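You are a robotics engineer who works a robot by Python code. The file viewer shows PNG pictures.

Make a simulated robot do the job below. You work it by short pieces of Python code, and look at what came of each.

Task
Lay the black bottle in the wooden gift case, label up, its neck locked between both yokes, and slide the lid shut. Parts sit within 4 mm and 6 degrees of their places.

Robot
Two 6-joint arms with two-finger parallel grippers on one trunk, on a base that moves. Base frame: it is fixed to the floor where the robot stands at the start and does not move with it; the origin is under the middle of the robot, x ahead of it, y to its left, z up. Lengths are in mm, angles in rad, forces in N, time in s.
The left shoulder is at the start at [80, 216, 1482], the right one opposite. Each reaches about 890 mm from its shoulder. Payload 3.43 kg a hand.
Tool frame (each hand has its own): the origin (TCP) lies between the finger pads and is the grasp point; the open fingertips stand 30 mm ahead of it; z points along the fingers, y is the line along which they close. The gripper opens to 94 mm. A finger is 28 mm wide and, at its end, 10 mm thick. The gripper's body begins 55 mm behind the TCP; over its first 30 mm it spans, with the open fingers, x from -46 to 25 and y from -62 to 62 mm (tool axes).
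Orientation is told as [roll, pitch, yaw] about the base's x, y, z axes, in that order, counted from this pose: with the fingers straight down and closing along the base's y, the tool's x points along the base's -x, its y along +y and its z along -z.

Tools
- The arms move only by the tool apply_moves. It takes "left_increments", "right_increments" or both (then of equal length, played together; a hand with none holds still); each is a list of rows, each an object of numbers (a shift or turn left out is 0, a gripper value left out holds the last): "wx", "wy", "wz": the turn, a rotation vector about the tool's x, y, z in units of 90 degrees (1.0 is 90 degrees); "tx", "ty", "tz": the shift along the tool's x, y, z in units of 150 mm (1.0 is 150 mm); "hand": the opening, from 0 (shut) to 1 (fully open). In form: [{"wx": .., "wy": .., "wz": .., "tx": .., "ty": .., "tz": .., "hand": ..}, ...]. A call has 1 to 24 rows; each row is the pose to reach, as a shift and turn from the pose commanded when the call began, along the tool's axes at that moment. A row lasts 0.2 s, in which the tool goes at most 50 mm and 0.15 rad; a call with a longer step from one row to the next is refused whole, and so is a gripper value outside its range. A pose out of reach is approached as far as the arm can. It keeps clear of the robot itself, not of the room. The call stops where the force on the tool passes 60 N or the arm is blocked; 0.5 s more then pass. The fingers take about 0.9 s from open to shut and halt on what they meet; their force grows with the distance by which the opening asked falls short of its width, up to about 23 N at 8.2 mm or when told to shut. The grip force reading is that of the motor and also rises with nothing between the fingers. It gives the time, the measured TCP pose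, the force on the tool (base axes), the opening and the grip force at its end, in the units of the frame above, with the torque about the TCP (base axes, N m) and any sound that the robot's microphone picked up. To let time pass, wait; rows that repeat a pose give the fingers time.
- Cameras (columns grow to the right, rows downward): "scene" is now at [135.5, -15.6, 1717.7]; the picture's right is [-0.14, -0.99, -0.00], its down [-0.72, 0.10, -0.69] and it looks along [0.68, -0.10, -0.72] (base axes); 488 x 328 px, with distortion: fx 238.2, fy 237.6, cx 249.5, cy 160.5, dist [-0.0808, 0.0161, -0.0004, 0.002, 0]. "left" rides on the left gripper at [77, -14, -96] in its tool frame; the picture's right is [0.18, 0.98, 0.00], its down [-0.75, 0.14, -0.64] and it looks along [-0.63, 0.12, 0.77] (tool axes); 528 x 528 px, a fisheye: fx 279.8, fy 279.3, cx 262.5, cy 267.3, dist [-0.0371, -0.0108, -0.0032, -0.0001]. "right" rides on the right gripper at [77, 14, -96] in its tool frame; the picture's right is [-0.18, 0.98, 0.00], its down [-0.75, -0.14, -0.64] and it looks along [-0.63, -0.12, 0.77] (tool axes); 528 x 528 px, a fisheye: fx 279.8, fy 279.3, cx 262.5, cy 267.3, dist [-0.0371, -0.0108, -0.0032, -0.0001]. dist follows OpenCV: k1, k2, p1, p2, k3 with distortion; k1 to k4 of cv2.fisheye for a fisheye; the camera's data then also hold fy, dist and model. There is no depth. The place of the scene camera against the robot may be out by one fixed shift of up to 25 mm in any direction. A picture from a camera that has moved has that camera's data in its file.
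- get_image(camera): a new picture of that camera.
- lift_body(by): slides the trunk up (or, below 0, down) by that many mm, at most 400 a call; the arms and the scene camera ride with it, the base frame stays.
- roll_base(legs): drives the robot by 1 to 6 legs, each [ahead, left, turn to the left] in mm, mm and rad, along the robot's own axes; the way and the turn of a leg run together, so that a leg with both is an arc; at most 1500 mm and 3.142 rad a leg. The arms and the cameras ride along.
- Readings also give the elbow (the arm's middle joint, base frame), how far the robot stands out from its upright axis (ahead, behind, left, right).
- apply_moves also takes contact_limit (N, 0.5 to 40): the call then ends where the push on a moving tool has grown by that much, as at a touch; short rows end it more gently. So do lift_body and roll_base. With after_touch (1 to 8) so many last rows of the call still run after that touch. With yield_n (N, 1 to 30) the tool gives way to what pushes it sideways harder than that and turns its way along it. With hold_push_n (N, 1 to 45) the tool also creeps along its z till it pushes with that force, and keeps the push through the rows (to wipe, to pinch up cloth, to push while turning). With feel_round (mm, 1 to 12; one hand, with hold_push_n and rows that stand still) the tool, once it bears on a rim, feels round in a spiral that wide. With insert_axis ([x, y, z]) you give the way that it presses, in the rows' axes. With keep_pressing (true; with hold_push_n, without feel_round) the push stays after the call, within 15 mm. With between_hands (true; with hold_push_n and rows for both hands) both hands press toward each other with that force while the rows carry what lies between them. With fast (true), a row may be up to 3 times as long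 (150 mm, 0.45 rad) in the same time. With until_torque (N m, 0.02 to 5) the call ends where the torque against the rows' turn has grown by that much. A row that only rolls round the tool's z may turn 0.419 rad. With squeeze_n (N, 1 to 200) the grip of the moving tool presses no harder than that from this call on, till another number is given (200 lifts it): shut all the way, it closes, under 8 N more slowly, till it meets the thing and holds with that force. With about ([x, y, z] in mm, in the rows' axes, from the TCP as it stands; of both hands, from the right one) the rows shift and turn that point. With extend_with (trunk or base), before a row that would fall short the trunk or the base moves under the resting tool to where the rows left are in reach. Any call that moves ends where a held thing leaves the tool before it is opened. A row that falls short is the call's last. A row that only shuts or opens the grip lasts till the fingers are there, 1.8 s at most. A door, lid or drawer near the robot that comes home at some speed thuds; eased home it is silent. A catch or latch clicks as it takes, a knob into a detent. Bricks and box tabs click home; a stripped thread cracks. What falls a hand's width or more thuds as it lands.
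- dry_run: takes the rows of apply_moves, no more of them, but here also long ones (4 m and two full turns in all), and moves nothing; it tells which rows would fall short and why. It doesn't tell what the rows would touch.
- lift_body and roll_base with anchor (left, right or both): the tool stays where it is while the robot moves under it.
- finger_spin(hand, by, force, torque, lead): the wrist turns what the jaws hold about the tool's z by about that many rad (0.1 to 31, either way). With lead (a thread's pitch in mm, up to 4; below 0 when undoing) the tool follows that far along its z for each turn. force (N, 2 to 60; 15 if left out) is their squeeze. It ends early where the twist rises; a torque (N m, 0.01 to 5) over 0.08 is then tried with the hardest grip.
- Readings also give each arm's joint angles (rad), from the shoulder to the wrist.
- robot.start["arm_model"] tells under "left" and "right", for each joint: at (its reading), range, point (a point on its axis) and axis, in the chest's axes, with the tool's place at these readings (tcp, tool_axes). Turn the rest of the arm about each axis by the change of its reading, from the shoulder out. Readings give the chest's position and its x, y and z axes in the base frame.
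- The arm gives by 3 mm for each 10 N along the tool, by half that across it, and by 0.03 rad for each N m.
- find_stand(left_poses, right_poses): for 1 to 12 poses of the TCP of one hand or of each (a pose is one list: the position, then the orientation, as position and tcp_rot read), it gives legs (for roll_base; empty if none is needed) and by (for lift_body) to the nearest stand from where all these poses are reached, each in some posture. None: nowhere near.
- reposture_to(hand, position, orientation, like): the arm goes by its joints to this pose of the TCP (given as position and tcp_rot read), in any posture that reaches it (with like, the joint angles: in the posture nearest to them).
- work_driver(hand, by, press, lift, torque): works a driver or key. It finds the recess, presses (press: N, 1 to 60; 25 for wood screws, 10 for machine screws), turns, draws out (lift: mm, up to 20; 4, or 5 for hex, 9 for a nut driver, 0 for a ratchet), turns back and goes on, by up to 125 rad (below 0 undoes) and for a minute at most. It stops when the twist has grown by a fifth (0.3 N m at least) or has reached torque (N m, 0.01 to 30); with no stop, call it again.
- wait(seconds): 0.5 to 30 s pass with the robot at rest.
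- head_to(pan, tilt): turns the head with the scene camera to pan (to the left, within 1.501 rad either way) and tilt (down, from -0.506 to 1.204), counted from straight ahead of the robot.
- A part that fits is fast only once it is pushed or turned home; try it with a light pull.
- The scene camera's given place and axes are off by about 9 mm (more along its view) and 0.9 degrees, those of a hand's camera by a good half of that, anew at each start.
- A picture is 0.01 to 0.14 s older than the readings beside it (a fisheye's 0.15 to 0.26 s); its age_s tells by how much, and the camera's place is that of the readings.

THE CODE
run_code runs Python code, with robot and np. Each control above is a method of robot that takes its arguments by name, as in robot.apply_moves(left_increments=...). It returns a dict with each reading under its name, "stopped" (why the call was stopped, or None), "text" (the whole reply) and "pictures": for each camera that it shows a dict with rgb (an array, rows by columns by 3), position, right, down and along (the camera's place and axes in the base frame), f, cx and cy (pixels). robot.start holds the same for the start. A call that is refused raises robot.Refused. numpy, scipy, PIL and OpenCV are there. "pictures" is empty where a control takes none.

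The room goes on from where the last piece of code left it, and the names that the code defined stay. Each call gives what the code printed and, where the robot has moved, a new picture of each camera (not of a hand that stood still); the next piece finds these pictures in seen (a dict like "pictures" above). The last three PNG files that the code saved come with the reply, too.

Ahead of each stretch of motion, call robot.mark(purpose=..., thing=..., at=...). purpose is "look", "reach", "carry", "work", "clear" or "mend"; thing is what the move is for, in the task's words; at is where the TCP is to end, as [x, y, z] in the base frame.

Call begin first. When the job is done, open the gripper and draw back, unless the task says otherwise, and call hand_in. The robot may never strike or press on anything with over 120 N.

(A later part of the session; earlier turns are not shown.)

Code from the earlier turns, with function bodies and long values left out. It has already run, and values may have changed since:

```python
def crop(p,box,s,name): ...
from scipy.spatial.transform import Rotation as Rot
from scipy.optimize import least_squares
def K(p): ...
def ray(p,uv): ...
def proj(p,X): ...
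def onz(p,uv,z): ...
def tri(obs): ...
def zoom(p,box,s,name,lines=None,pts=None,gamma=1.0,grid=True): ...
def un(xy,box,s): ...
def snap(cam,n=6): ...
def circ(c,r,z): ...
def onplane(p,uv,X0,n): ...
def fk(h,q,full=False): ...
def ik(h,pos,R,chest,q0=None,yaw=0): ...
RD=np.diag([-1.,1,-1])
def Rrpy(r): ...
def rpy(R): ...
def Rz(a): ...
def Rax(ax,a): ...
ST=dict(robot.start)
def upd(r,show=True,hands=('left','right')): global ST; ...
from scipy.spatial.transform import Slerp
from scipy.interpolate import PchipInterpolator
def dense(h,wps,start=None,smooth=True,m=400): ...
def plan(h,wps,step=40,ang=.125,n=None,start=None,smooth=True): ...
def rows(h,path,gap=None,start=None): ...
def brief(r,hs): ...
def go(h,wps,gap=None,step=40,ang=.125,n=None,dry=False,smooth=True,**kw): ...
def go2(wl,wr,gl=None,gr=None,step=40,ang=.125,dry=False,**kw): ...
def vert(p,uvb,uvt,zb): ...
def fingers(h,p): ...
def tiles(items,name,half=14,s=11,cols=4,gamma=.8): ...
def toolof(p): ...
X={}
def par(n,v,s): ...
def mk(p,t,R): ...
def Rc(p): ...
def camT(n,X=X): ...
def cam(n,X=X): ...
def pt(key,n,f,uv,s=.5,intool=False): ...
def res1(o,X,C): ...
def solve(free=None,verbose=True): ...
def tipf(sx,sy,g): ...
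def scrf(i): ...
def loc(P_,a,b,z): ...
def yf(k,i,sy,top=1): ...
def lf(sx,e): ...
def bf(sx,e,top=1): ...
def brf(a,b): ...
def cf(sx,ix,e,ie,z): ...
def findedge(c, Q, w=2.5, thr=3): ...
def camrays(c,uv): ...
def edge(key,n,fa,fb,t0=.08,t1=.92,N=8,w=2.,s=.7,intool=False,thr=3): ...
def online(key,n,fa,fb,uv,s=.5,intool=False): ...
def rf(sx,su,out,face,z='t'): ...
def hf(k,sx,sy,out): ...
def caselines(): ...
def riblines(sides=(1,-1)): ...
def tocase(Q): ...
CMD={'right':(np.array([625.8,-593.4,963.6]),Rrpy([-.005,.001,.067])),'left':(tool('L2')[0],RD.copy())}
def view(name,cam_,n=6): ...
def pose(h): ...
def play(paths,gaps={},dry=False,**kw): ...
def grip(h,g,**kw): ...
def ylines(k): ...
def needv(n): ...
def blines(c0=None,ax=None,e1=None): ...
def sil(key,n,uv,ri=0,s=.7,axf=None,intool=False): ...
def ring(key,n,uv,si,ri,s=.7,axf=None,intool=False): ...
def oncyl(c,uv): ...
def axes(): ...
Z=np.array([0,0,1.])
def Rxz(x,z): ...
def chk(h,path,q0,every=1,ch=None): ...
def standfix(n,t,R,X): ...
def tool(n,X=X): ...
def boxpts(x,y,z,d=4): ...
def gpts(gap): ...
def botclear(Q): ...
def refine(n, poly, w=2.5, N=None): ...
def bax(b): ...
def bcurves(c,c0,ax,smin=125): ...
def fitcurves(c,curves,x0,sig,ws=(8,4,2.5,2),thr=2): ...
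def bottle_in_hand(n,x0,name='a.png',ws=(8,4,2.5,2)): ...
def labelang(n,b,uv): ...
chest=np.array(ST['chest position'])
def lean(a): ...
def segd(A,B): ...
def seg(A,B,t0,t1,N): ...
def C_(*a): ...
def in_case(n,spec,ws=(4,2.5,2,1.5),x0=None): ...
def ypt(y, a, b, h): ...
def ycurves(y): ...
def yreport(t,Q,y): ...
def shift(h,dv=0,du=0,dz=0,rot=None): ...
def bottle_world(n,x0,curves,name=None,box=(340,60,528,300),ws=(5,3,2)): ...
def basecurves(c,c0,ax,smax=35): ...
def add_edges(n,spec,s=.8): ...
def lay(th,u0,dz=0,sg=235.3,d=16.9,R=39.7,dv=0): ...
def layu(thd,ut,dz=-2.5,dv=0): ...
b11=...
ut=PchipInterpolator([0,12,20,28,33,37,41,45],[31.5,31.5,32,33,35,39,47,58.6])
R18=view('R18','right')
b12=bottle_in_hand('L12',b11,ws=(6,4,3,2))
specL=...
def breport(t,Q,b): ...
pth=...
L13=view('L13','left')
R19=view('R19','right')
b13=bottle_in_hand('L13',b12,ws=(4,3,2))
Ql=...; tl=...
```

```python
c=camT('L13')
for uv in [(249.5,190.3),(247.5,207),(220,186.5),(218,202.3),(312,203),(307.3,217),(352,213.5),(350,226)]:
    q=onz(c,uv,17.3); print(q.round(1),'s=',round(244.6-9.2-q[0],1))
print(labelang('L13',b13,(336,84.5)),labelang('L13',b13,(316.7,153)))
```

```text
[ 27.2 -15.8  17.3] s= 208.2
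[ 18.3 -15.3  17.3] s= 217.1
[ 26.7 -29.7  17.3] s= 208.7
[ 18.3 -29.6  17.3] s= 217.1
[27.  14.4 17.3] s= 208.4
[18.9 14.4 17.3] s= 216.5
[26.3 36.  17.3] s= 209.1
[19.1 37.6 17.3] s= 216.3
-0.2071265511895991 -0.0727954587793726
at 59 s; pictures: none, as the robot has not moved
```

```python
robot.mark(purpose='clear',thing='black bottle',at=(CMD['left'][0]+[0,0,85]).round().tolist())
r=grip('left',38)
L14=view('L14','left')
Hc=np.array([530,-150,1075.])   # yoke centre at the handover
RhR=Rax([1,0,0],np.pi/2)@RD; RhL=Rax([1,0,0],-np.pi/2)@RD
hR=(Hc+[-27,-32.7,0],RhR); hL=(Hc+[0,35.7,0],RhL); hLpre=(hL[0]+[0,50,0],RhL)
Ry2=Rz(X['y2'][2]/1e3)@RD; G2=loc(X['y2'],-27,0,912)
wl=[shift('left',0,0,45),shift('left',0,0,88),hLpre]
wr=[((640,-420,995),lean(.08)@Rz(.12)@RD),(G2+[0,0,45],Ry2)]
n=len(plan('left',wl)); pl=plan('left',wl); pr=plan('right',wr,n=n)
d=play({'left':pl,'right':pr},dry=True)
q=chk('left',pl,ST['left_joint angles'],2)
pr2=plan('right',[(G2+[0,0,45],Ry2),hR],start=(G2,Ry2)); q=chk('right',pr2,ST['right_joint angles'],2)
A_=pr[::4]+[(G2,Ry2)]+pr2[::2]+[hR,hR]; B_=pl[::4]+[hLpre]*(len(A_)-len(pl[::4])-1)+[hL]
d=play({'left':B_,'right':A_},dry=True)
def caseclear(Q):
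    q=tocase(Q); return np.linalg.norm(np.maximum(0,np.c_[np.abs(q[:,0])-51,np.abs(q[:,1]-139)-139,q[:,2]-955]),axis=1).min()
print([round(caseclear(gpts(38)@R.T+p)) for p,R in pl]); print(np.array([tocase(p) for p,R in pl[:6]]).round(1))
```

```text
t 59.5 stopped: None
left position=[656.1, -66.9, 914.5] tcp_rot=[-0.001, 0.0, -1.386] force=[-0.6, -0.1, 0.8] torque=[0.02, 0.0, 0.02] finger_gap=37.5 grip_force=0.1 joint angles=[-0.374, 0.81, 0.0, 0.819, 0.0, -1.628, -1.012]
  >> left joints allow a turn about the tool's z of: [1.92, -4.014]
L14 tool [655.6 -66.6 914.7] [-0.001 -0.001 -1.385] cmd [656.3 -65.4 916. ] [ 0.    0.   -1.38]
20 rows; every row is in reach
0 [656. -65. 935.] [-0.37  0.81  0.    0.89 -0.   -1.69 -1.01] err 0.0 elb [ 358.   50. 1138.] wr [ 656.  -65. 1140.]
2 [ 656.  -65. 1006.] [-0.36  0.84  0.    1.04  0.02 -1.89 -1.  ] err 0.0 elb [ 366.   49. 1148.] wr [ 659.  -62. 1211.]
4 [ 654.  -65. 1024.] [-0.3   0.89  0.    1.    0.23 -1.95 -0.86] err 0.0 elb [ 381.   64. 1161.] wr [ 680.  -29. 1224.]
6 [ 648.  -65. 1039.] [-0.24  0.9   0.    0.99  0.44 -1.98 -0.71] err 0.0 elb [ 387.   81. 1164.] wr [ 692.    6. 1226.]
8 [ 638.  -65. 1051.] [-0.19  0.87  0.    1.01  0.65 -1.99 -0.54] err 0.0 elb [ 385.   98. 1156.] wr [ 694.   40. 1218.]
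10 [ 625.  -65. 1060.] [-0.14  0.8   0.    1.08  0.87 -1.98 -0.36] err 0.0 elb [ 374.  114. 1137.] wr [ 685.   71. 1201.]
12 [ 608.  -65. 1067.] [-0.1   0.71  0.    1.18  1.07 -1.94 -0.17] err 0.0 elb [ 353.  129. 1111.] wr [ 665.   98. 1177.]
14 [ 588.  -65. 1071.] [-0.06  0.59  0.    1.31  1.25 -1.85 -0.  ] err 0.0 elb [ 322.  139. 1081.] wr [ 634.  120. 1148.]
16 [ 564.  -65. 1074.] [-0.04  0.45  0.    1.44  1.41 -1.73  0.15] err 0.0 elb [ 280.  146. 1051.] wr [ 593.  134. 1116.]
18 [ 537.  -64. 1075.] [-0.03  0.29  0.    1.58  1.53 -1.58  0.27] err 0.0 elb [ 229.  150. 1025.] wr [ 544.  140. 1083.]
19 [ 530.  -64. 1075.] [-0.03  0.25  0.    1.61  1.56 -1.54  0.29] err 0.0 elb [ 215.  150. 1020.] wr [ 530.  141. 1075.]
0 [ 580. -663.  931.] [ 0.67  0.89  0.    0.72  0.   -1.61 -0.72] err 0.0 elb [ 329. -466. 1161.] wr [ 580. -663. 1136.]
2 [ 579. -657.  980.] [ 0.7   0.97  0.    0.69  0.12 -1.77 -0.73] err 0.0 elb [ 335. -484. 1189.] wr [ 580. -690. 1182.]
4 [ 574. -629. 1010.] [ 0.73  1.04  0.    0.61  0.31 -1.92 -0.7 ] err 0.0 elb [ 337. -497. 1209.] wr [ 576. -710. 1198.]
5 [ 571. -606. 1022.] [ 0.73  1.03  0.    0.64  0.42 -2.01 -0.66] err 1.4 elb [ 336. -497. 1206.] wr [ 574. -710. 1199.]
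6 [ 566. -578. 1034.] [ 0.72  1.11  0.    0.44  0.51 -2.01 -0.66] err 14.7 elb [ 346. -503. 1234.] wr [ 583. -713. 1190.]
7 [ 561. -544. 1044.] [ 0.71  1.28  0.    0.03  0.57 -1.92 -0.74] err 23.9 elb [ 362. -510. 1294.] wr [ 588. -704. 1178.]
8 [ 555. -506. 1052.] [ 0.68  1.26  0.    0.03  0.67 -2.   -0.7 ] err 35.2 elb [ 366. -502. 1285.] wr [ 595. -689. 1162.]
9 [ 549. -469. 1058.] [ 0.65  1.22  0.    0.03  0.77 -2.01 -0.67] err 49.6 elb [ 372. -491. 1273.] wr [ 603. -667. 1141.]
10 [ 543. -431. 1063.] [ 0.61  1.19  0.    0.03  0.86 -2.01 -0.64] err 66.3 elb [ 378. -477. 1261.] wr [ 612. -640. 1118.]
11 [ 537. -393. 1067.] [ 0.56  1.15  0.    0.03  0.96 -2.01 -0.61] err 81.8 elb [ 384. -461. 1248.] wr [ 622. -610. 1095.]
12 [ 530. -355. 1070.] [ 0.5   1.11  0.    0.03  1.05 -2.01 -0.59] err 95.4 elb [ 389. -442. 1236.] wr [ 630. -575. 1072.]
13 [ 524. -316. 1072.] [ 0.44  1.08  0.    0.03  1.15 -2.01 -0.58] err 106.7 elb [ 394. -422. 1223.] wr [ 637. -537. 1049.]
14 [ 518. -278. 1074.] [ 0.38  1.04  0.    0.03  1.24 -2.01 -0.57] err 115.5 elb [ 398. -399. 1211.] wr [ 642. -495. 1027.]
15 [ 512. -240. 1075.] [ 0.3   1.    0.    0.03  1.34 -2.01 -0.57] err 121.8 elb [ 401. -374. 1199.] wr [ 645. -451. 1006.]
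16 [ 506. -202. 1075.] [ 0.22  0.97  0.    0.03  1.43 -2.01 -0.58] err 125.7 elb [ 402. -349. 1188.] wr [ 644. -404.  986.]
17 [ 503. -183. 1075.] [ 0.18  0.95  0.    0.03  1.48 -2.01 -0.59] err 126.7 elb [ 402. -335. 1182.] wr [ 643. -380.  977.]
17 rows; right hand would fall short: row 10, 11, 12, 13, 14, 15, 16, 17 (row 10: joint 5 at its end (1 is at the shoulder); short by 38.0 mm and 0.157 rad; another posture of the arm reaches the last pose; with extend_with the robot looks for a place from which the rows are in reach)
[0, 0, 20, 27, 33, 38, 43, 48, 53, 57, 61, 65, 69, 74, 72, 68, 67, 64, 58, 54]
[[   0.4   35.2  935.1]
 [   0.4   35.2  973.2]
 [   0.4   35.2 1006. ]
 [  -0.3   35.3 1015.4]
 [  -1.9   35.7 1024. ]
 [  -4.4   36.2 1031.8]]
at 60 s; pictures: scene, left
```

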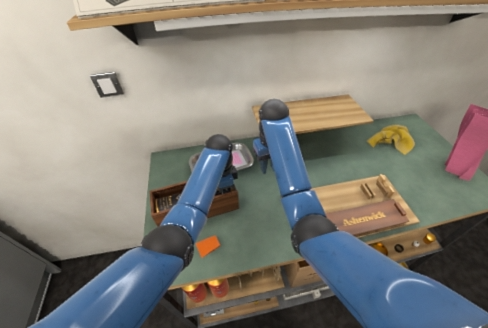

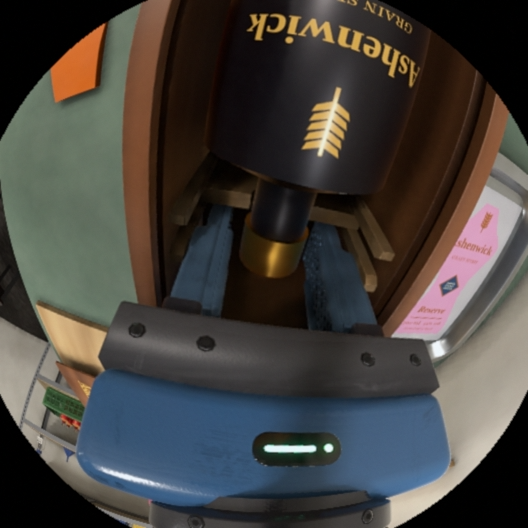

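```python
Hc=np.array([520,-90,1075.]); hR=(Hc+[-27,-32.7,0],RhR); hL=(Hc+[0,35.7,0],RhL); hLpre=(hL[0]+[0,50,0],RhL)
Rmid=Slerp([0,1],Rot.from_matrix([CMD['left'][1],RhL]))(.5).as_matrix()
wl=[shift('left',0,0,45),shift('left',0,0,88),((590,-50,1050),Rmid),hLpre]
pl=plan('left',wl); n=len(pl); pr=plan('right',wr,n=n)
d1=play({'left':pl,'right':pr},dry=True)
q=chk('left',pl,ST['left_joint angles'],3)
wr2=[(G2+[0,0,45],Ry2),((565,-440,1000),lean(.2)@Rax([1,0,0],.3)@RD),hR]
pr2=plan('right',wr2,start=(G2,Ry2)); q=chk('right',pr2,ST['right_joint angles'],2)
A_=pr[::4]+[(G2,Ry2)]+pr2[::2]+[hR,hR]; B_=pl[::4]+[hLpre]*(len(A_)-len(pl[::4])-1)+[hL]
d2=play({'left':B_,'right':A_},dry=True)
print([round(caseclear(gpts(38)@R.T+p)) for p,R in pl],[round(caseclear(gpts(8)@R.T+p)) for p,R in pr2])
```

```text
20 rows; left hand would fall short: row 7, 8, 9, 10, 11, 12, 13, 14, 15 (row 7: joint 5 at its end (1 is at the shoulder); short by 5.0 mm and 0.035 rad; another posture of the arm reaches the last pose; with extend_with the robot looks for a place from which the rows are in reach)
0 [656. -65. 935.] [-0.37  0.81  0.    0.89 -0.   -1.69 -1.01] err 0.0 elb [ 358.   50. 1138.] wr [ 656.  -65. 1140.]
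3 [ 654.  -65. 1017.] [-0.33  0.86  0.    1.03  0.12 -1.93 -0.93] err 0.0 elb [ 373.   57. 1154.] wr [ 669.  -45. 1220.]
6 [ 631.  -61. 1036.] [-0.24  0.83  0.    1.09  0.45 -2.01 -0.69] err 5.0 elb [ 375.   84. 1146.] wr [ 677.   11. 1220.]
7 [ 621.  -58. 1039.] [-0.21  0.8   0.    1.13  0.57 -2.01 -0.6 ] err 9.7 elb [ 370.   95. 1136.] wr [ 673.   31. 1212.]
8 [ 611.  -56. 1043.] [-0.18  0.75  0.    1.18  0.68 -2.01 -0.5 ] err 12.0 elb [ 361.  105. 1123.] wr [ 666.   51. 1203.]
9 [ 600.  -53. 1046.] [-0.15  0.71  0.    1.24  0.8  -2.01 -0.41] err 11.5 elb [ 351.  115. 1111.] wr [ 657.   70. 1194.]
10 [ 591.  -50. 1049.] [-0.12  0.67  0.    1.29  0.9  -2.01 -0.31] err 8.5 elb [ 342.  124. 1101.] wr [ 648.   87. 1185.]
11 [ 583.  -47. 1053.] [-0.09  0.63  0.    1.32  1.   -2.01 -0.22] err 3.3 elb [ 334.  132. 1092.] wr [ 641.  104. 1177.]
12 [ 575.  -44. 1057.] [-0.06  0.6   0.    1.36  1.1  -1.99 -0.13] err 0.0 elb [ 324.  139. 1083.] wr [ 631.  120. 1167.]
15 [ 550.  -28. 1067.] [ 0.02  0.44  0.    1.49  1.36 -1.87  0.1 ] err 0.0 elb [ 278.  158. 1050.] wr [ 588.  165. 1126.]
18 [ 524.   -8. 1074.] [ 0.1   0.26  0.    1.62  1.57 -1.7   0.27] err 0.0 elb [ 218.  166. 1021.] wr [ 531.  197. 1082.]
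19 [ 520.   -4. 1075.] [ 0.11  0.23  0.    1.64  1.6  -1.67  0.3 ] err 0.0 elb [ 207.  167. 1017.] wr [ 520.  201. 1075.]
0 [ 580. -663.  931.] [ 0.67  0.89  0.    0.72  0.   -1.61 -0.72] err 0.0 elb [ 329. -466. 1161.] wr [ 580. -663. 1136.]
2 [ 577. -621.  977.] [ 0.65  0.78  0.    1.06  0.12 -1.85 -0.67] err 0.0 elb [ 314. -449. 1132.] wr [ 565. -641. 1181.]
4 [ 573. -545.  987.] [ 0.59  0.64  0.    1.35  0.24 -1.98 -0.53] err 0.0 elb [ 295. -413. 1093.] wr [ 549. -583. 1187.]
5 [ 570. -507.  991.] [ 0.55  0.57  0.    1.46  0.29 -2.01 -0.45] err 2.2 elb [ 285. -396. 1078.] wr [ 541. -552. 1188.]
6 [ 568. -469.  995.] [ 0.51  0.51  0.    1.57  0.35 -2.01 -0.37] err 7.1 elb [ 273. -379. 1063.] wr [ 531. -522. 1186.]
7 [ 564. -432. 1002.] [ 0.47  0.46  0.    1.66  0.44 -2.01 -0.28] err 11.2 elb [ 262. -365. 1053.] wr [ 521. -497. 1185.]
8 [ 560. -399. 1009.] [ 0.45  0.43  0.    1.69  0.57 -2.01 -0.19] err 18.7 elb [ 255. -357. 1047.] wr [ 517. -485. 1179.]
9 [ 555. -366. 1016.] [ 0.43  0.4   0.    1.71  0.7  -2.01 -0.09] err 22.0 elb [ 249. -350. 1042.] wr [ 514. -472. 1173.]
10 [ 550. -333. 1023.] [ 0.41  0.38  0.    1.72  0.83 -2.01  0.  ] err 21.2 elb [ 244. -344. 1038.] wr [ 513. -460. 1167.]
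11 [ 544. -302. 1030.] [ 0.38  0.36  0.    1.73  0.95 -2.01  0.1 ] err 16.8 elb [ 240. -337. 1035.] wr [ 513. -446. 1161.]
12 [ 538. -271. 1037.] [ 0.35  0.34  0.    1.74  1.07 -2.01  0.18] err 9.1 elb [ 237. -331. 1033.] wr [ 514. -432. 1155.]
14 [ 523. -213. 1051.] [ 0.28  0.29  0.    1.74  1.28 -1.94  0.29] err 0.0 elb [ 224. -316. 1025.] wr [ 513. -400. 1133.]
16 [ 507. -159. 1065.] [ 0.2   0.21  0.    1.74  1.47 -1.8   0.33] err 0.0 elb [ 201. -300. 1016.] wr [ 503. -361. 1101.]
18 [ 493. -123. 1075.] [ 0.12  0.16  0.    1.74  1.61 -1.69  0.32] err 0.0 elb [ 183. -289. 1010.] wr [ 493. -328. 1075.]
18 rows; left hand would fall short: row 3, 4, 5 (row 3: joint 5 at its end (1 is at the shoulder); short by 27.0 mm and 0.297 rad; another posture of the arm reaches the last pose; with extend_with the robot looks for a place from which the rows are in reach)
right hand would fall short: row 10, 11, 12, 13, 14, 15, 16, 17, 18 (row 10: joint 5 at its end (1 is at the shoulder); short by 54.0 mm and 0.07 rad; another posture of the arm reaches the last pose; with extend_with the robot looks for a place from which the rows are in reach)
[0, 0, 21, 28, 33, 37, 40, 42, 45, 47, 52, 58, 66, 68, 66, 66, 64, 62, 57, 54] [486, 486, 458, 425, 393, 362, 331, 302, 268, 236, 207, 182, 162, 145, 131, 127, 131, 121, 114]
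at 60 s; pictures: scene
```

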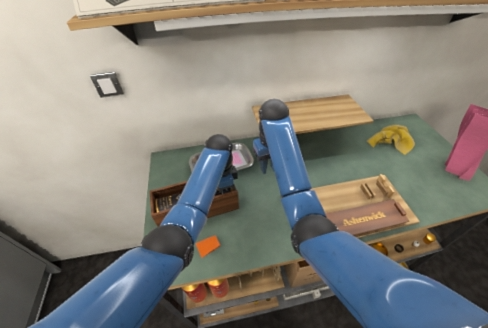

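```python
def jw(h,A,B,qa,qb,k=6):
    qa,e1=ik(h,*A,chest,qa); qb,e2=ik(h,*B,chest,qb); assert e1<1 and e2<1,(e1,e2)
    out=[]
    for s in np.linspace(0,1,k+1)[1:-1]:
        p,R=fk(h,qa+s*(qb-qa)); out.append((p+chest,Rot.from_matrix(R).as_matrix()))
    return out+[B]
qhL=[.11,.23,0,1.64,1.6,-1.67,.3]; qhR=[.12,.16,0,1.74,1.61,-1.69,.32]
upL=shift('left',0,0,100)
wl=[shift('left',0,0,45),upL]+jw('left',upL,hLpre,ST['left_joint angles'],qhL)
pl=plan('left',wl); n=len(pl); pr=plan('right',wr,n=n)
d1=play({'left':pl,'right':pr},dry=True)
upR=(G2+[0,0,50],Ry2); wr2=[(G2+[0,0,25],Ry2),upR]+jw('right',upR,hR,ST['right_joint angles'],qhR)
pr2=plan('right',wr2,start=(G2,Ry2))
A_=pr[::4]+[(G2,Ry2)]+pr2[::2]+[hR,hR]; B_=pl[::2]+[hLpre]*(len(A_)-len(pl[::2])-1)+[hL]
d2=play({'left':B_,'right':A_},dry=True)
print([round(caseclear(gpts(38)@R.T+p)) for p,R in pl],[round(caseclear(gpts(8)@R.T+p)) for p,R in pr2])
print(np.array([p for p,R in pl]).round()[::2],np.array([np.r_[p,p+R@[-70,0,53]] for p,R in pr2]).round()[::2])
```

```text
20 rows; every row is in reach
18 rows; every row is in reach
[0, 0, 30, 22, 8, 0, 0, 0, 0, 0, 0, 0, 8, 19, 25, 32, 39, 45, 51, 54] [486, 488, 463, 432, 400, 369, 337, 306, 270, 231, 191, 154, 121, 97, 80, 77, 98, 112, 114]
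[[ 656.  -65.  936.]
 [ 656.  -65. 1015.]
 [ 645.  -64.  997.]
 [ 630.  -63.  985.]
 [ 616.  -62.  982.]
 [ 600.  -58.  987.]
 [ 583.  -52.  999.]
 [ 565.  -42. 1017.]
 [ 546.  -29. 1040.]
 [ 526.  -10. 1067.]] [[ 580. -663.  931.  650. -659.  878.]
 [ 596. -630.  954.  669. -623.  907.]
 [ 624. -559.  944.  702. -549.  905.]
 [ 643. -485.  943.  723. -469.  912.]
 [ 645. -408.  947.  727. -388.  924.]
 [ 639. -333.  962.  722. -307.  946.]
 [ 616. -263.  985.  697. -232.  973.]
 [ 581. -201. 1013.  659. -162. 1006.]
 [ 534. -151. 1047.  608. -104. 1044.]
 [ 493. -123. 1075.  563.  -70. 1075.]]
at 60 s; pictures: scene
```

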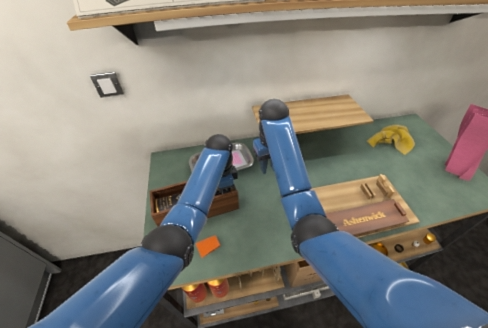

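```python
def bump(A,B,a,k=8,pw=1,lift=0):
    sl=Slerp([0,1],Rot.from_matrix([A[1],B[1]])); out=[]
    for s in np.linspace(0,1,k+1)[1:]:
        R=sl(s**pw).as_matrix(); axv=np.cross(R[:,2],[1,0,0])
        out.append((A[0]+s*(B[0]-A[0])+Z*lift*np.sin(np.pi*s),Rax(axv,a*np.sin(np.pi*s))@R))
    return out
def worst(h,path,q0):
    q=np.array(q0); m=0; E=0
    for p,R in path: q,e=ik(h,p,R,chest,q); m=max(m,abs(q[5])); E=max(E,e)
    return round(m,3),round(E,1)
upL=shift('left',0,0,88)
wl=[shift('left',0,0,45),upL]+bump(upL,hLpre,.2)
pl=plan('left',wl); n=len(pl); pr=plan('right',wr,n=n); print(worst('left',pl,ST['left_joint angles']))
wr2=[(G2+[0,0,25],Ry2),upR]+bump(upR,hR,.3,pw=1.3); pr2=plan('right',wr2,start=(G2,Ry2)); print(worst('right',pr2,ST['right_joint angles']))
d1=play({'left':pl,'right':pr},dry=True)
print([round(caseclear(gpts(38)@R.T+p)) for p,R in pl],[round(caseclear(gpts(8)@R.T+p)) for p,R in pr2])
print([round(np.linalg.norm(a[0]-b[0])) for a,b in zip(pl,pr)])
```

```text
(np.float64(1.982), 0.0)
(np.float64(2.007), 9.1)
20 rows; every row is in reach
[0, 0, 20, 23, 24, 27, 29, 31, 34, 37, 40, 46, 54, 61, 60, 61, 61, 59, 56, 54] [486, 487, 456, 426, 400, 376, 345, 309, 275, 242, 212, 188, 168, 149, 138, 137, 125, 114]
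[182, 192, 212, 240, 269, 297, 325, 353, 381, 409, 437, 464, 491, 519, 546, 574, 602, 629, 657, 672]
at 60 s; pictures: scene
```

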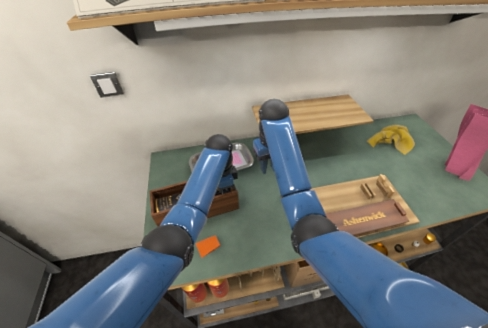

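```python
robot.mark(purpose='reach',thing='upper yoke',at=G2.round().tolist())
r=play({'left':pl,'right':pr},{'left':[None]*4+[30]*(n-4)})
R20=view('R20','right');S5=view('S5','scene')
zoom(cam('R20'),(170,30,370,300),5,'a.png',lines=ylines('y2')+[[bf(*a)(X) for a in[(-1,0),(-1,1),(1,1),(1,0),(-1,0)]],[lf(*a)(X) for a in[(-1,.3),(-1,0),(1,0),(1,.3)]]])
zoom(S5,(140,150,260,240),9,'b.png',gamma=.7)
```

```text
t 64.0 stopped: None
left position=[519.2, -7.8, 1073.9] tcp_rot=[-1.567, 0.001, -0.001] force=[-0.8, -0.4, -0.1] torque=[0.01, -0.01, 0.03] finger_gap=29.6 grip_force=0.1 joint angles=[0.101, 0.225, 0.0, 1.644, 1.599, -1.67, 0.302]
right position=[575.5, -665.6, 958.6] tcp_rot=[0.007, -0.001, 0.055] force=[0.5, 0.4, 0.5] torque=[0.0, -0.02, 0.01] finger_gap=24.7 grip_force=0.1 joint angles=[0.679, 0.874, 0.0, 0.829, 0.005, -1.705, -0.731]
  >> left joints allow a turn about the tool's z of: [3.316, -2.618]
  >> right joints allow a turn about the tool's z of: [3.665, -2.269]
R20 tool [ 575.9 -665.5  958.3] [ 0.006 -0.002  0.055] cmd [ 579.6 -662.7  957. ] [0.    0.    0.057]
at 64 s; pictures: scene, right, left, a.png, b.png
```

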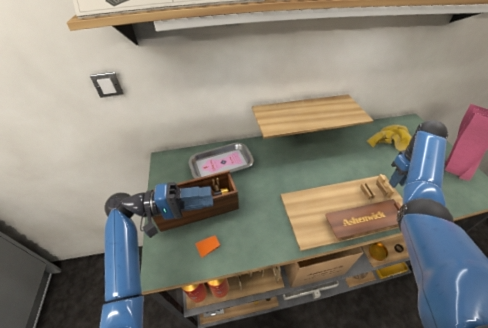

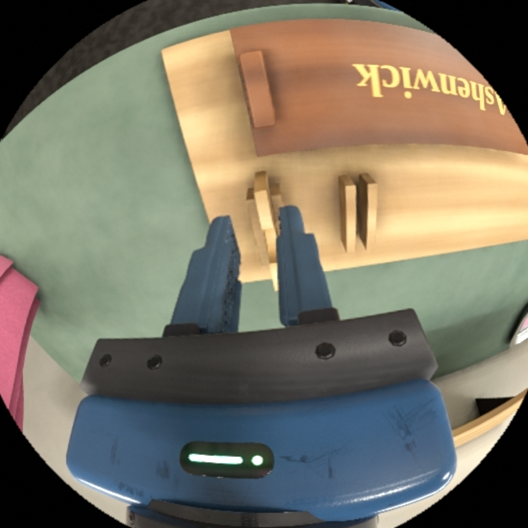

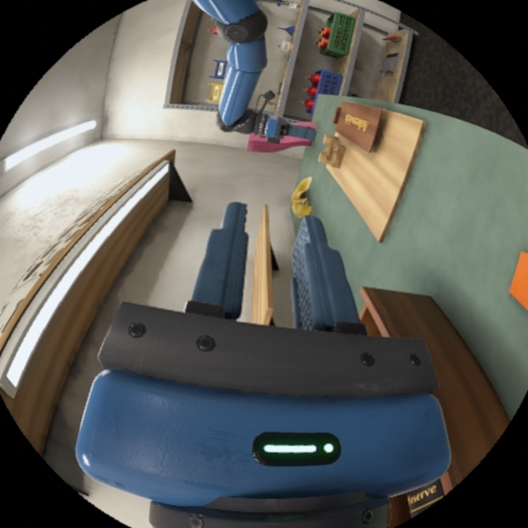

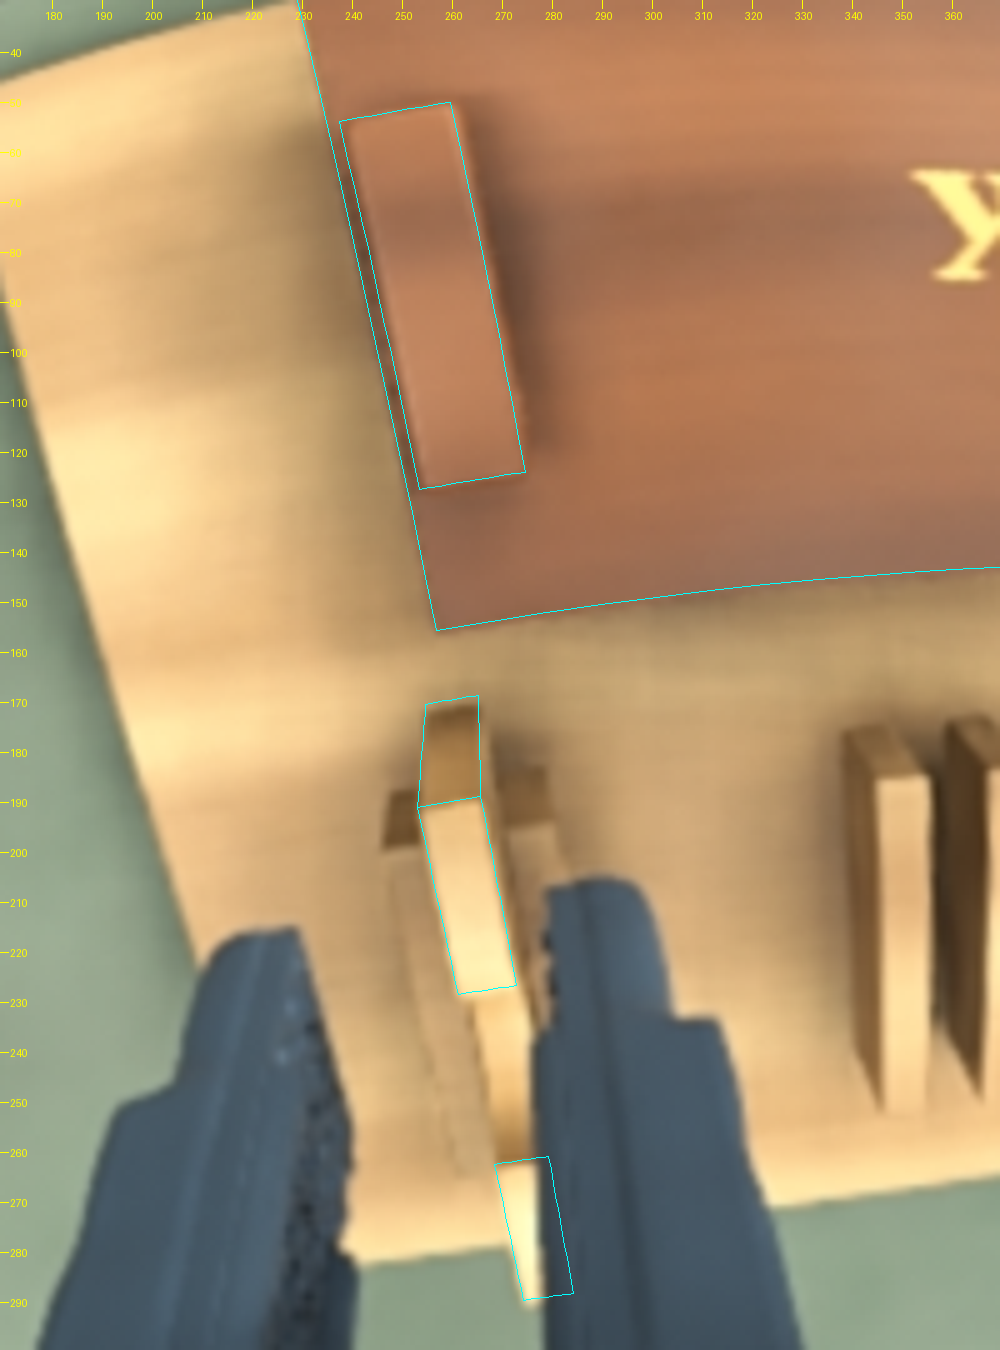

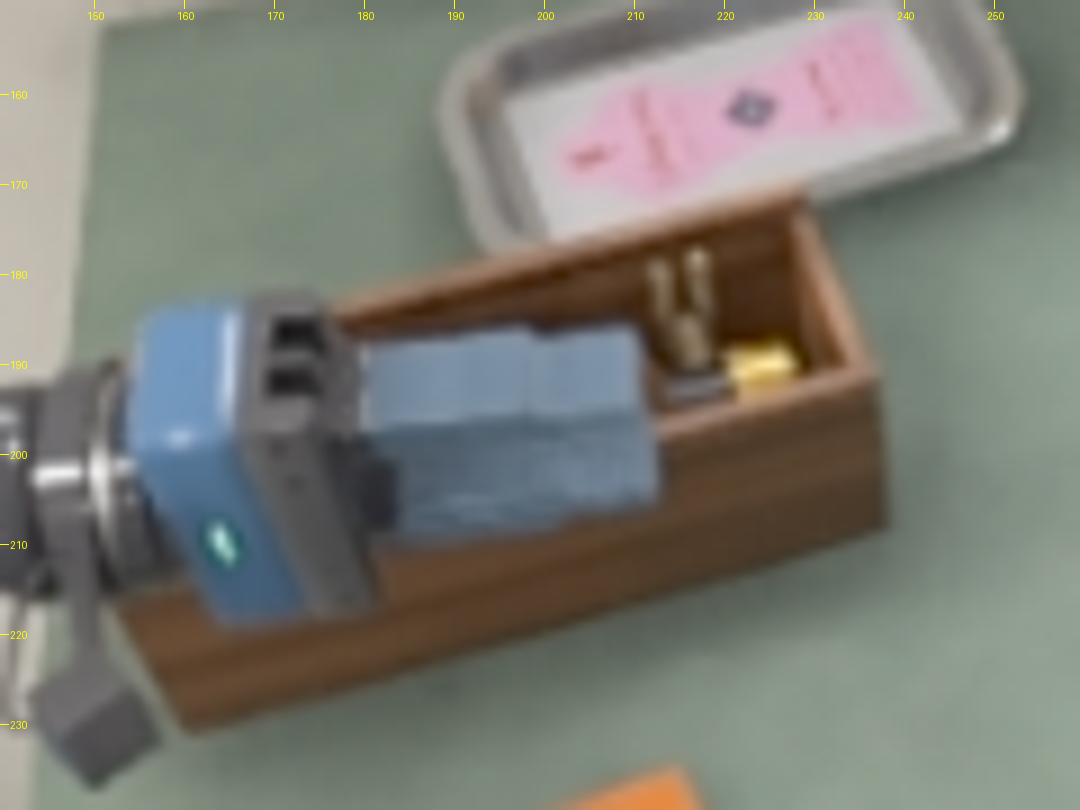

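```python
CMD['right']=(tool('R20')[0]+[0,-.6,0],CMD['right'][1])
G2=loc(X['y2'],-27,0,913.5)
r=go('right',[(G2+[0,0,22],Ry2),(G2,Ry2)],step=18)
R21=view('R21','right')
r=grip('right',0)
R22=view('R22','right')
upR=(G2+[0,0,45],Ry2)
for a,pw in[(.4,1.3),(.45,1),(.5,1.2)]:
    wr2=[(G2+[0,0,25],Ry2),upR]+bump(upR,hR,a,pw=pw); pr2=plan('right',wr2); print(a,pw,worst('right',pr2,ST['right_joint angles']))
zoom(cam('R22'),(190,130,330,340),5,'a.png',lines=ylines('y2'))
```

```text
t 65.3 stopped: None
right position=[581.3, -662.2, 913.3] tcp_rot=[0.005, -0.001, 0.054] force=[0.2, 0.8, -0.5] torque=[-0.01, -0.01, 0.02] finger_gap=24.7 grip_force=0.1 joint angles=[0.668, 0.894, 0.0, 0.651, 0.005, -1.546, -0.723]
  >> right joints allow a turn about the tool's z of: [3.665, -2.269]
R21 tool [ 580.4 -661.8  913.6] [ 0.005 -0.002  0.055] cmd [ 579.6 -662.7  913.5] [0.    0.    0.057]
t 66.8 stopped: None
right position=[581.5, -662.6, 912.9] tcp_rot=[0.003, -0.001, 0.054] force=[-1.5, -1.6, 1.0] torque=[-0.09, 0.02, 0.02] finger_gap=7.3 grip_force=23.1 joint angles=[0.667, 0.895, 0.0, 0.648, 0.003, -1.543, -0.721]
  >> right joints allow a turn about the tool's z of: [3.665, -2.269]
R22 tool [ 580.7 -662.2  913.2] [ 0.003 -0.001  0.054] cmd [ 579.6 -662.7  913.5] [0.    0.    0.057]
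0.4 1.3 (np.float64(1.97), 0.0)
0.45 1 (np.float64(1.947), 0.0)
0.5 1.2 (np.float64(1.904), 0.0)
at 67 s; pictures: scene, right, a.png
```

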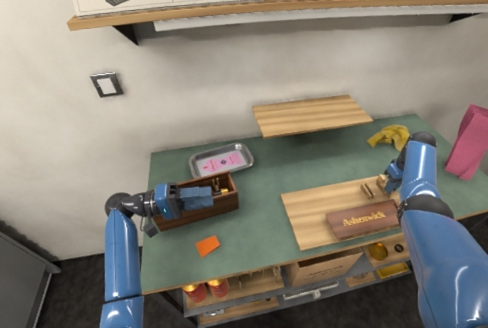

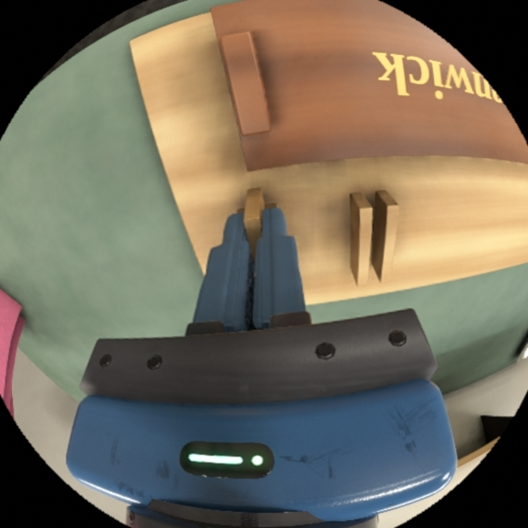

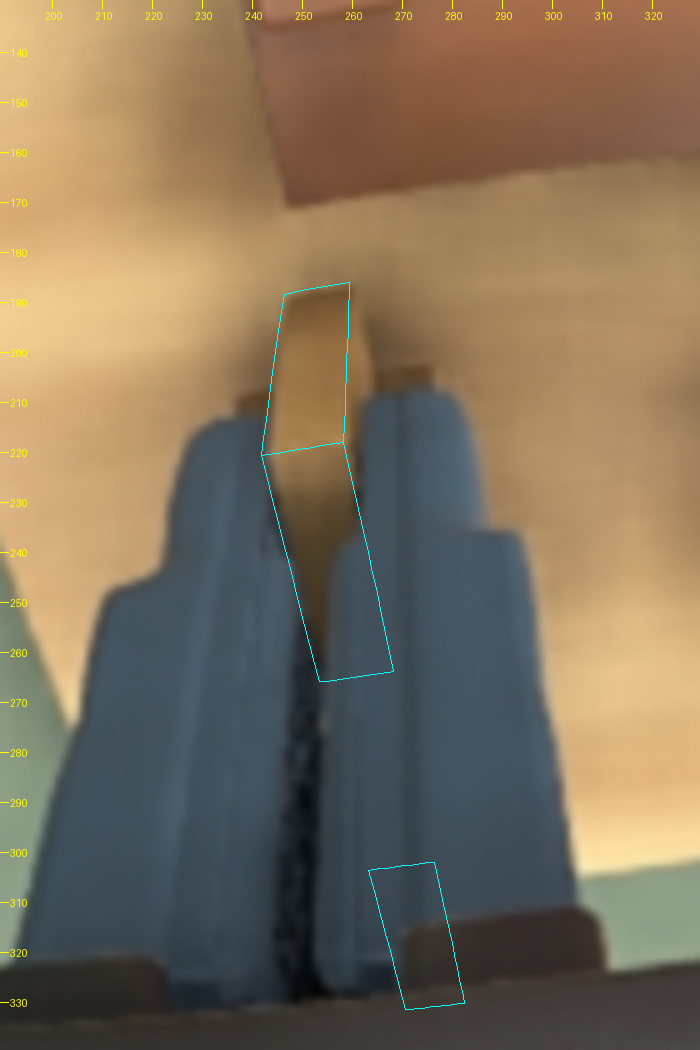

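```python
wr2=[(G2+[0,0,25],Ry2),upR]+bump(upR,hR,.4,pw=1.25); pr2=plan('right',wr2)
cs=np.array([[16,0,55],[-69,0,55]]); print([((cs@R.T+p)[:,1].max().round(),(cs@R.T+p)[:,2].min().round()) for p,R in pr2][-4:],[(cs@R.T+p)[:,2].min().round() for p,R in pr2][:5])
d=play({'right':pr2},dry=True)
if 'every row' in d['text']:
    robot.mark(purpose='carry',thing='upper yoke',at=hR[0].round().tolist())
    r=play({'right':pr2})
    R23=view('R23','right');L15=view('L15','left')
    zoom(L15,(200,90,360,290),6,'a.png',gamma=.8); zoom(R23,(170,90,330,290),6,'b.png',gamma=.8)
```

```text
[(np.float64(-140.0), np.float64(1045.0)), (np.float64(-110.0), np.float64(1057.0)), (np.float64(-81.0), np.float64(1069.0)), (np.float64(-68.0), np.float64(1075.0))] [np.float64(878.0), np.float64(908.0), np.float64(913.0), np.float64(919.0), np.float64(928.0)]
18 rows; every row is in reach
t 70.9 stopped: None
right position=[493.0, -121.8, 1074.9] tcp_rot=[1.578, 0.001, 0.003] force=[-0.2, 0.1, 0.6] torque=[-0.01, 0.0, 0.02] finger_gap=7.3 grip_force=22.5 joint angles=[0.12, 0.157, 0.0, 1.73, 1.614, -1.684, 0.318]
  >> right joints allow a turn about the tool's z of: [2.618, -3.316]
R23 tool [ 493.7 -121.  1074.8] [1.578 0.    0.003] cmd [ 493.  -122.7 1075. ] [1.571 0.    0.   ]
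L15 tool [ 519.4   -6.9 1074. ] [-1.567  0.001 -0.002] cmd [ 520.    -4.3 1075. ] [-1.571 -0.     0.   ]
at 71 s; pictures: scene, right, a.png, b.png
```

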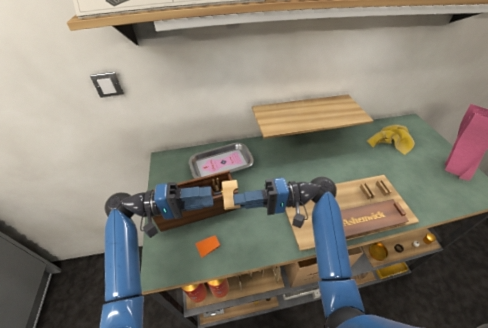

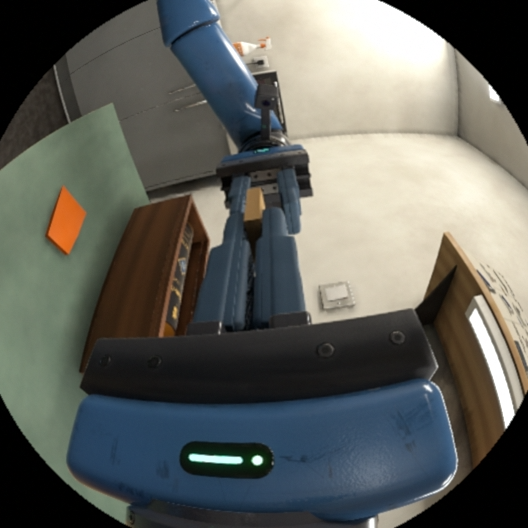

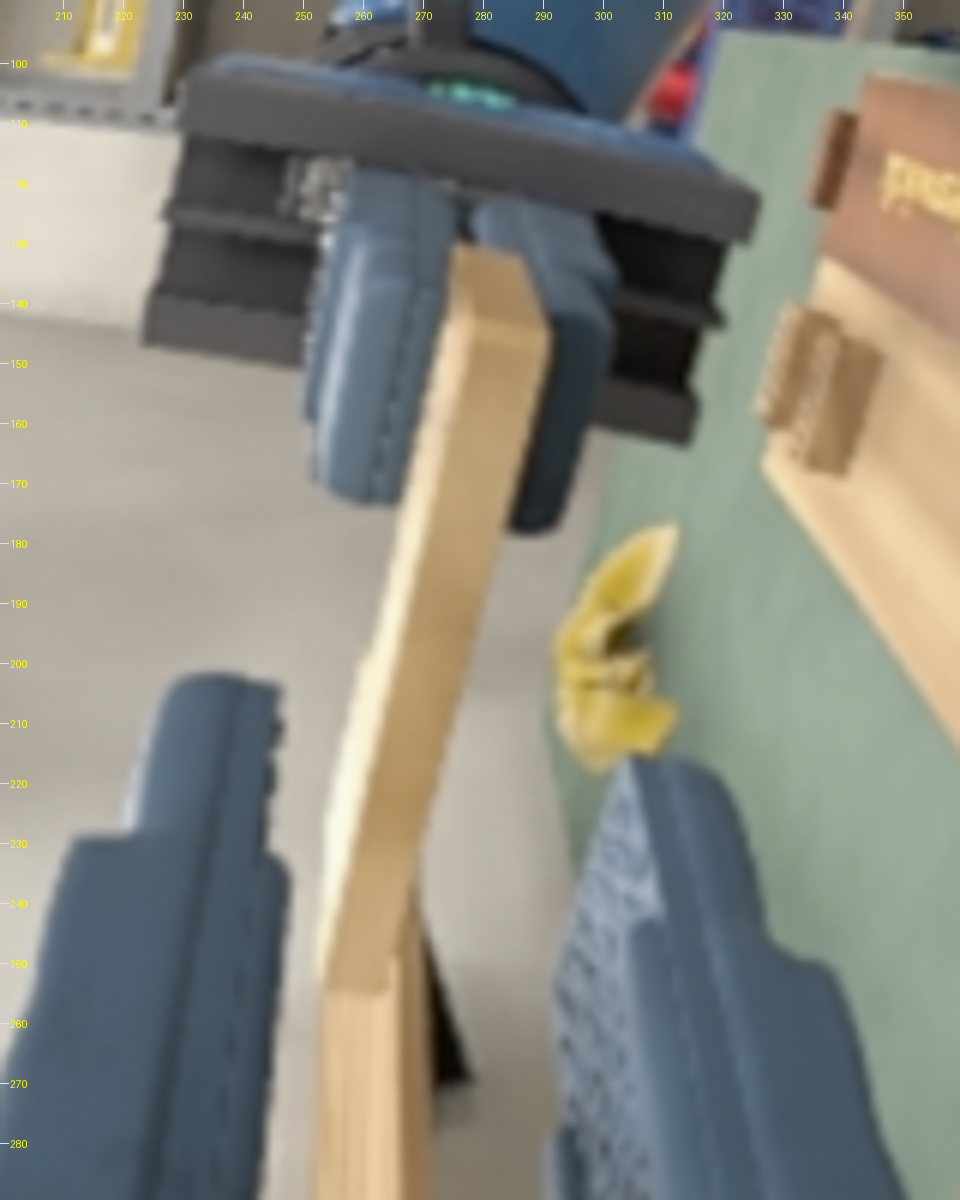

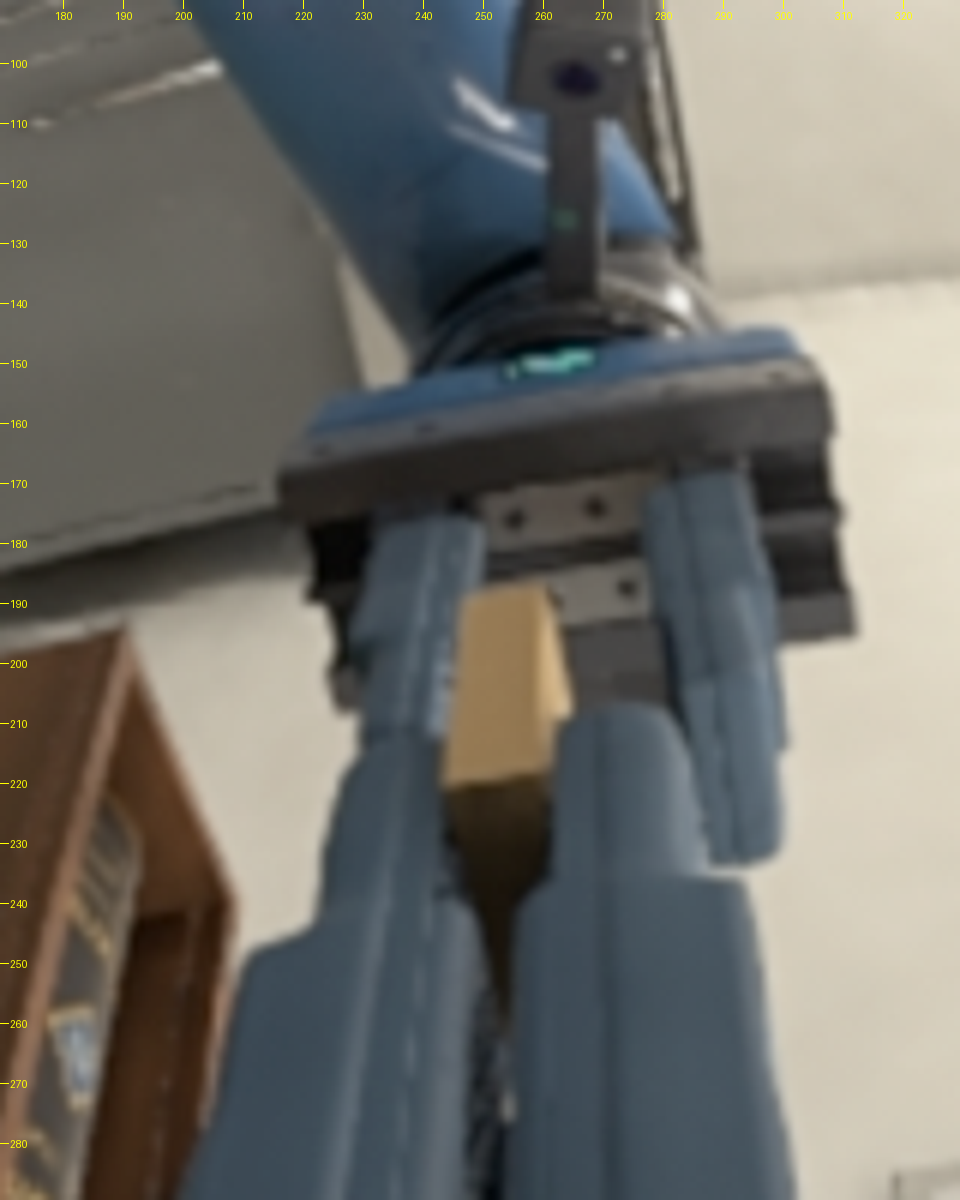

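```python
def y2pt(y,a,b,h): return y[:3]+Rot.from_rotvec(y[3:]).apply([a,b,h])  # origin: centre of the flat side; h toward the notch
Lh,Hh,Th,Nh=X['yk'][0]/2,X['yk'][1],X['yk'][2]/2,X['yk'][3]/2
def fitpts(c,obs,x0,sig):
    x0=np.array(x0,float)
    s=least_squares(lambda y:np.r_[np.concatenate([(proj(c,y2pt(y,*a))-uv)/.5 for a,uv in obs]),(y-x0)/sig],x0,x_scale=sig)
    print(s.x.round(3),(s.fun[:-6]*.5).round(1)); return s.x
tR,RR=tool('R23'); tL,RL=tool('L15')
x0=np.r_[RL.T@(tR+RR@[-26.5,0,54.5]-tL),Rot.from_matrix(RL.T@RR@np.diag([1,-1,-1])).as_rotvec()]; print(x0)
y15=fitpts(camT('L15'),[((Lh,-Th,0),(278.3,141.8)),((Lh,Th,0),(291.2,144)),((Lh,-Th,Hh),(275.3,129.7)),((Lh,Th,Hh),(286,131.5)),((-Lh,-Th,0),(253.8,253.5)),((-Lh,Th,0),(264.3,255.5))],x0,np.array([3,3,3,.006,.006,.006]))
```

```text
[-0.813 -1.398 59.551 -0.004 -0.004  0.001]
[-0.115  0.269 62.101  0.004 -0.007 -0.008] [-0.3 -0.2 -0.1  0.3  0.5 -0.3  0.5  0.1 -0.3  0.2 -0.2 -0.2]
at 71 s; pictures: none, as the robot has not moved
```

```python
p,R=CMD['left']; hL=(p+R@[0,0,46],R)
robot.mark(purpose='reach',thing='upper yoke',at=hL[0].round().tolist())
r=go('left',[hL],step=18)
L16=view('L16','left')
y16=y15+[0,0,-46,0,0,0]
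def y2lines(y): return [[y2pt(y,*a) for a in[(Lh,-Th,0),(Lh,Th,0),(-Lh,Th,0),(-Lh,-Th,0),(Lh,-Th,0),(Lh,-Th,Hh),(Lh,Th,Hh),(Lh,Th,0)]]]
zoom(camT('L16'),(200,110,360,310),6,'a.png',gamma=.8,lines=y2lines(y16))
```

```text
t 72.7 stopped: None
left position=[520.5, -51.9, 1072.8] tcp_rot=[-1.567, 0.001, -0.003] force=[-0.1, -0.1, 0.0] torque=[0.0, -0.02, 0.0] finger_gap=29.6 grip_force=0.1 joint angles=[-0.003, 0.222, 0.0, 1.642, 1.567, -1.571, 0.297]
  >> left joints allow a turn about the tool's z of: [3.142, -2.618]
L16 tool [ 520.8  -51.4 1072. ] [-1.567  0.002 -0.002] cmd [ 520.   -50.3 1075. ] [-1.571  0.     0.   ]
at 73 s; pictures: scene, left, a.png
```

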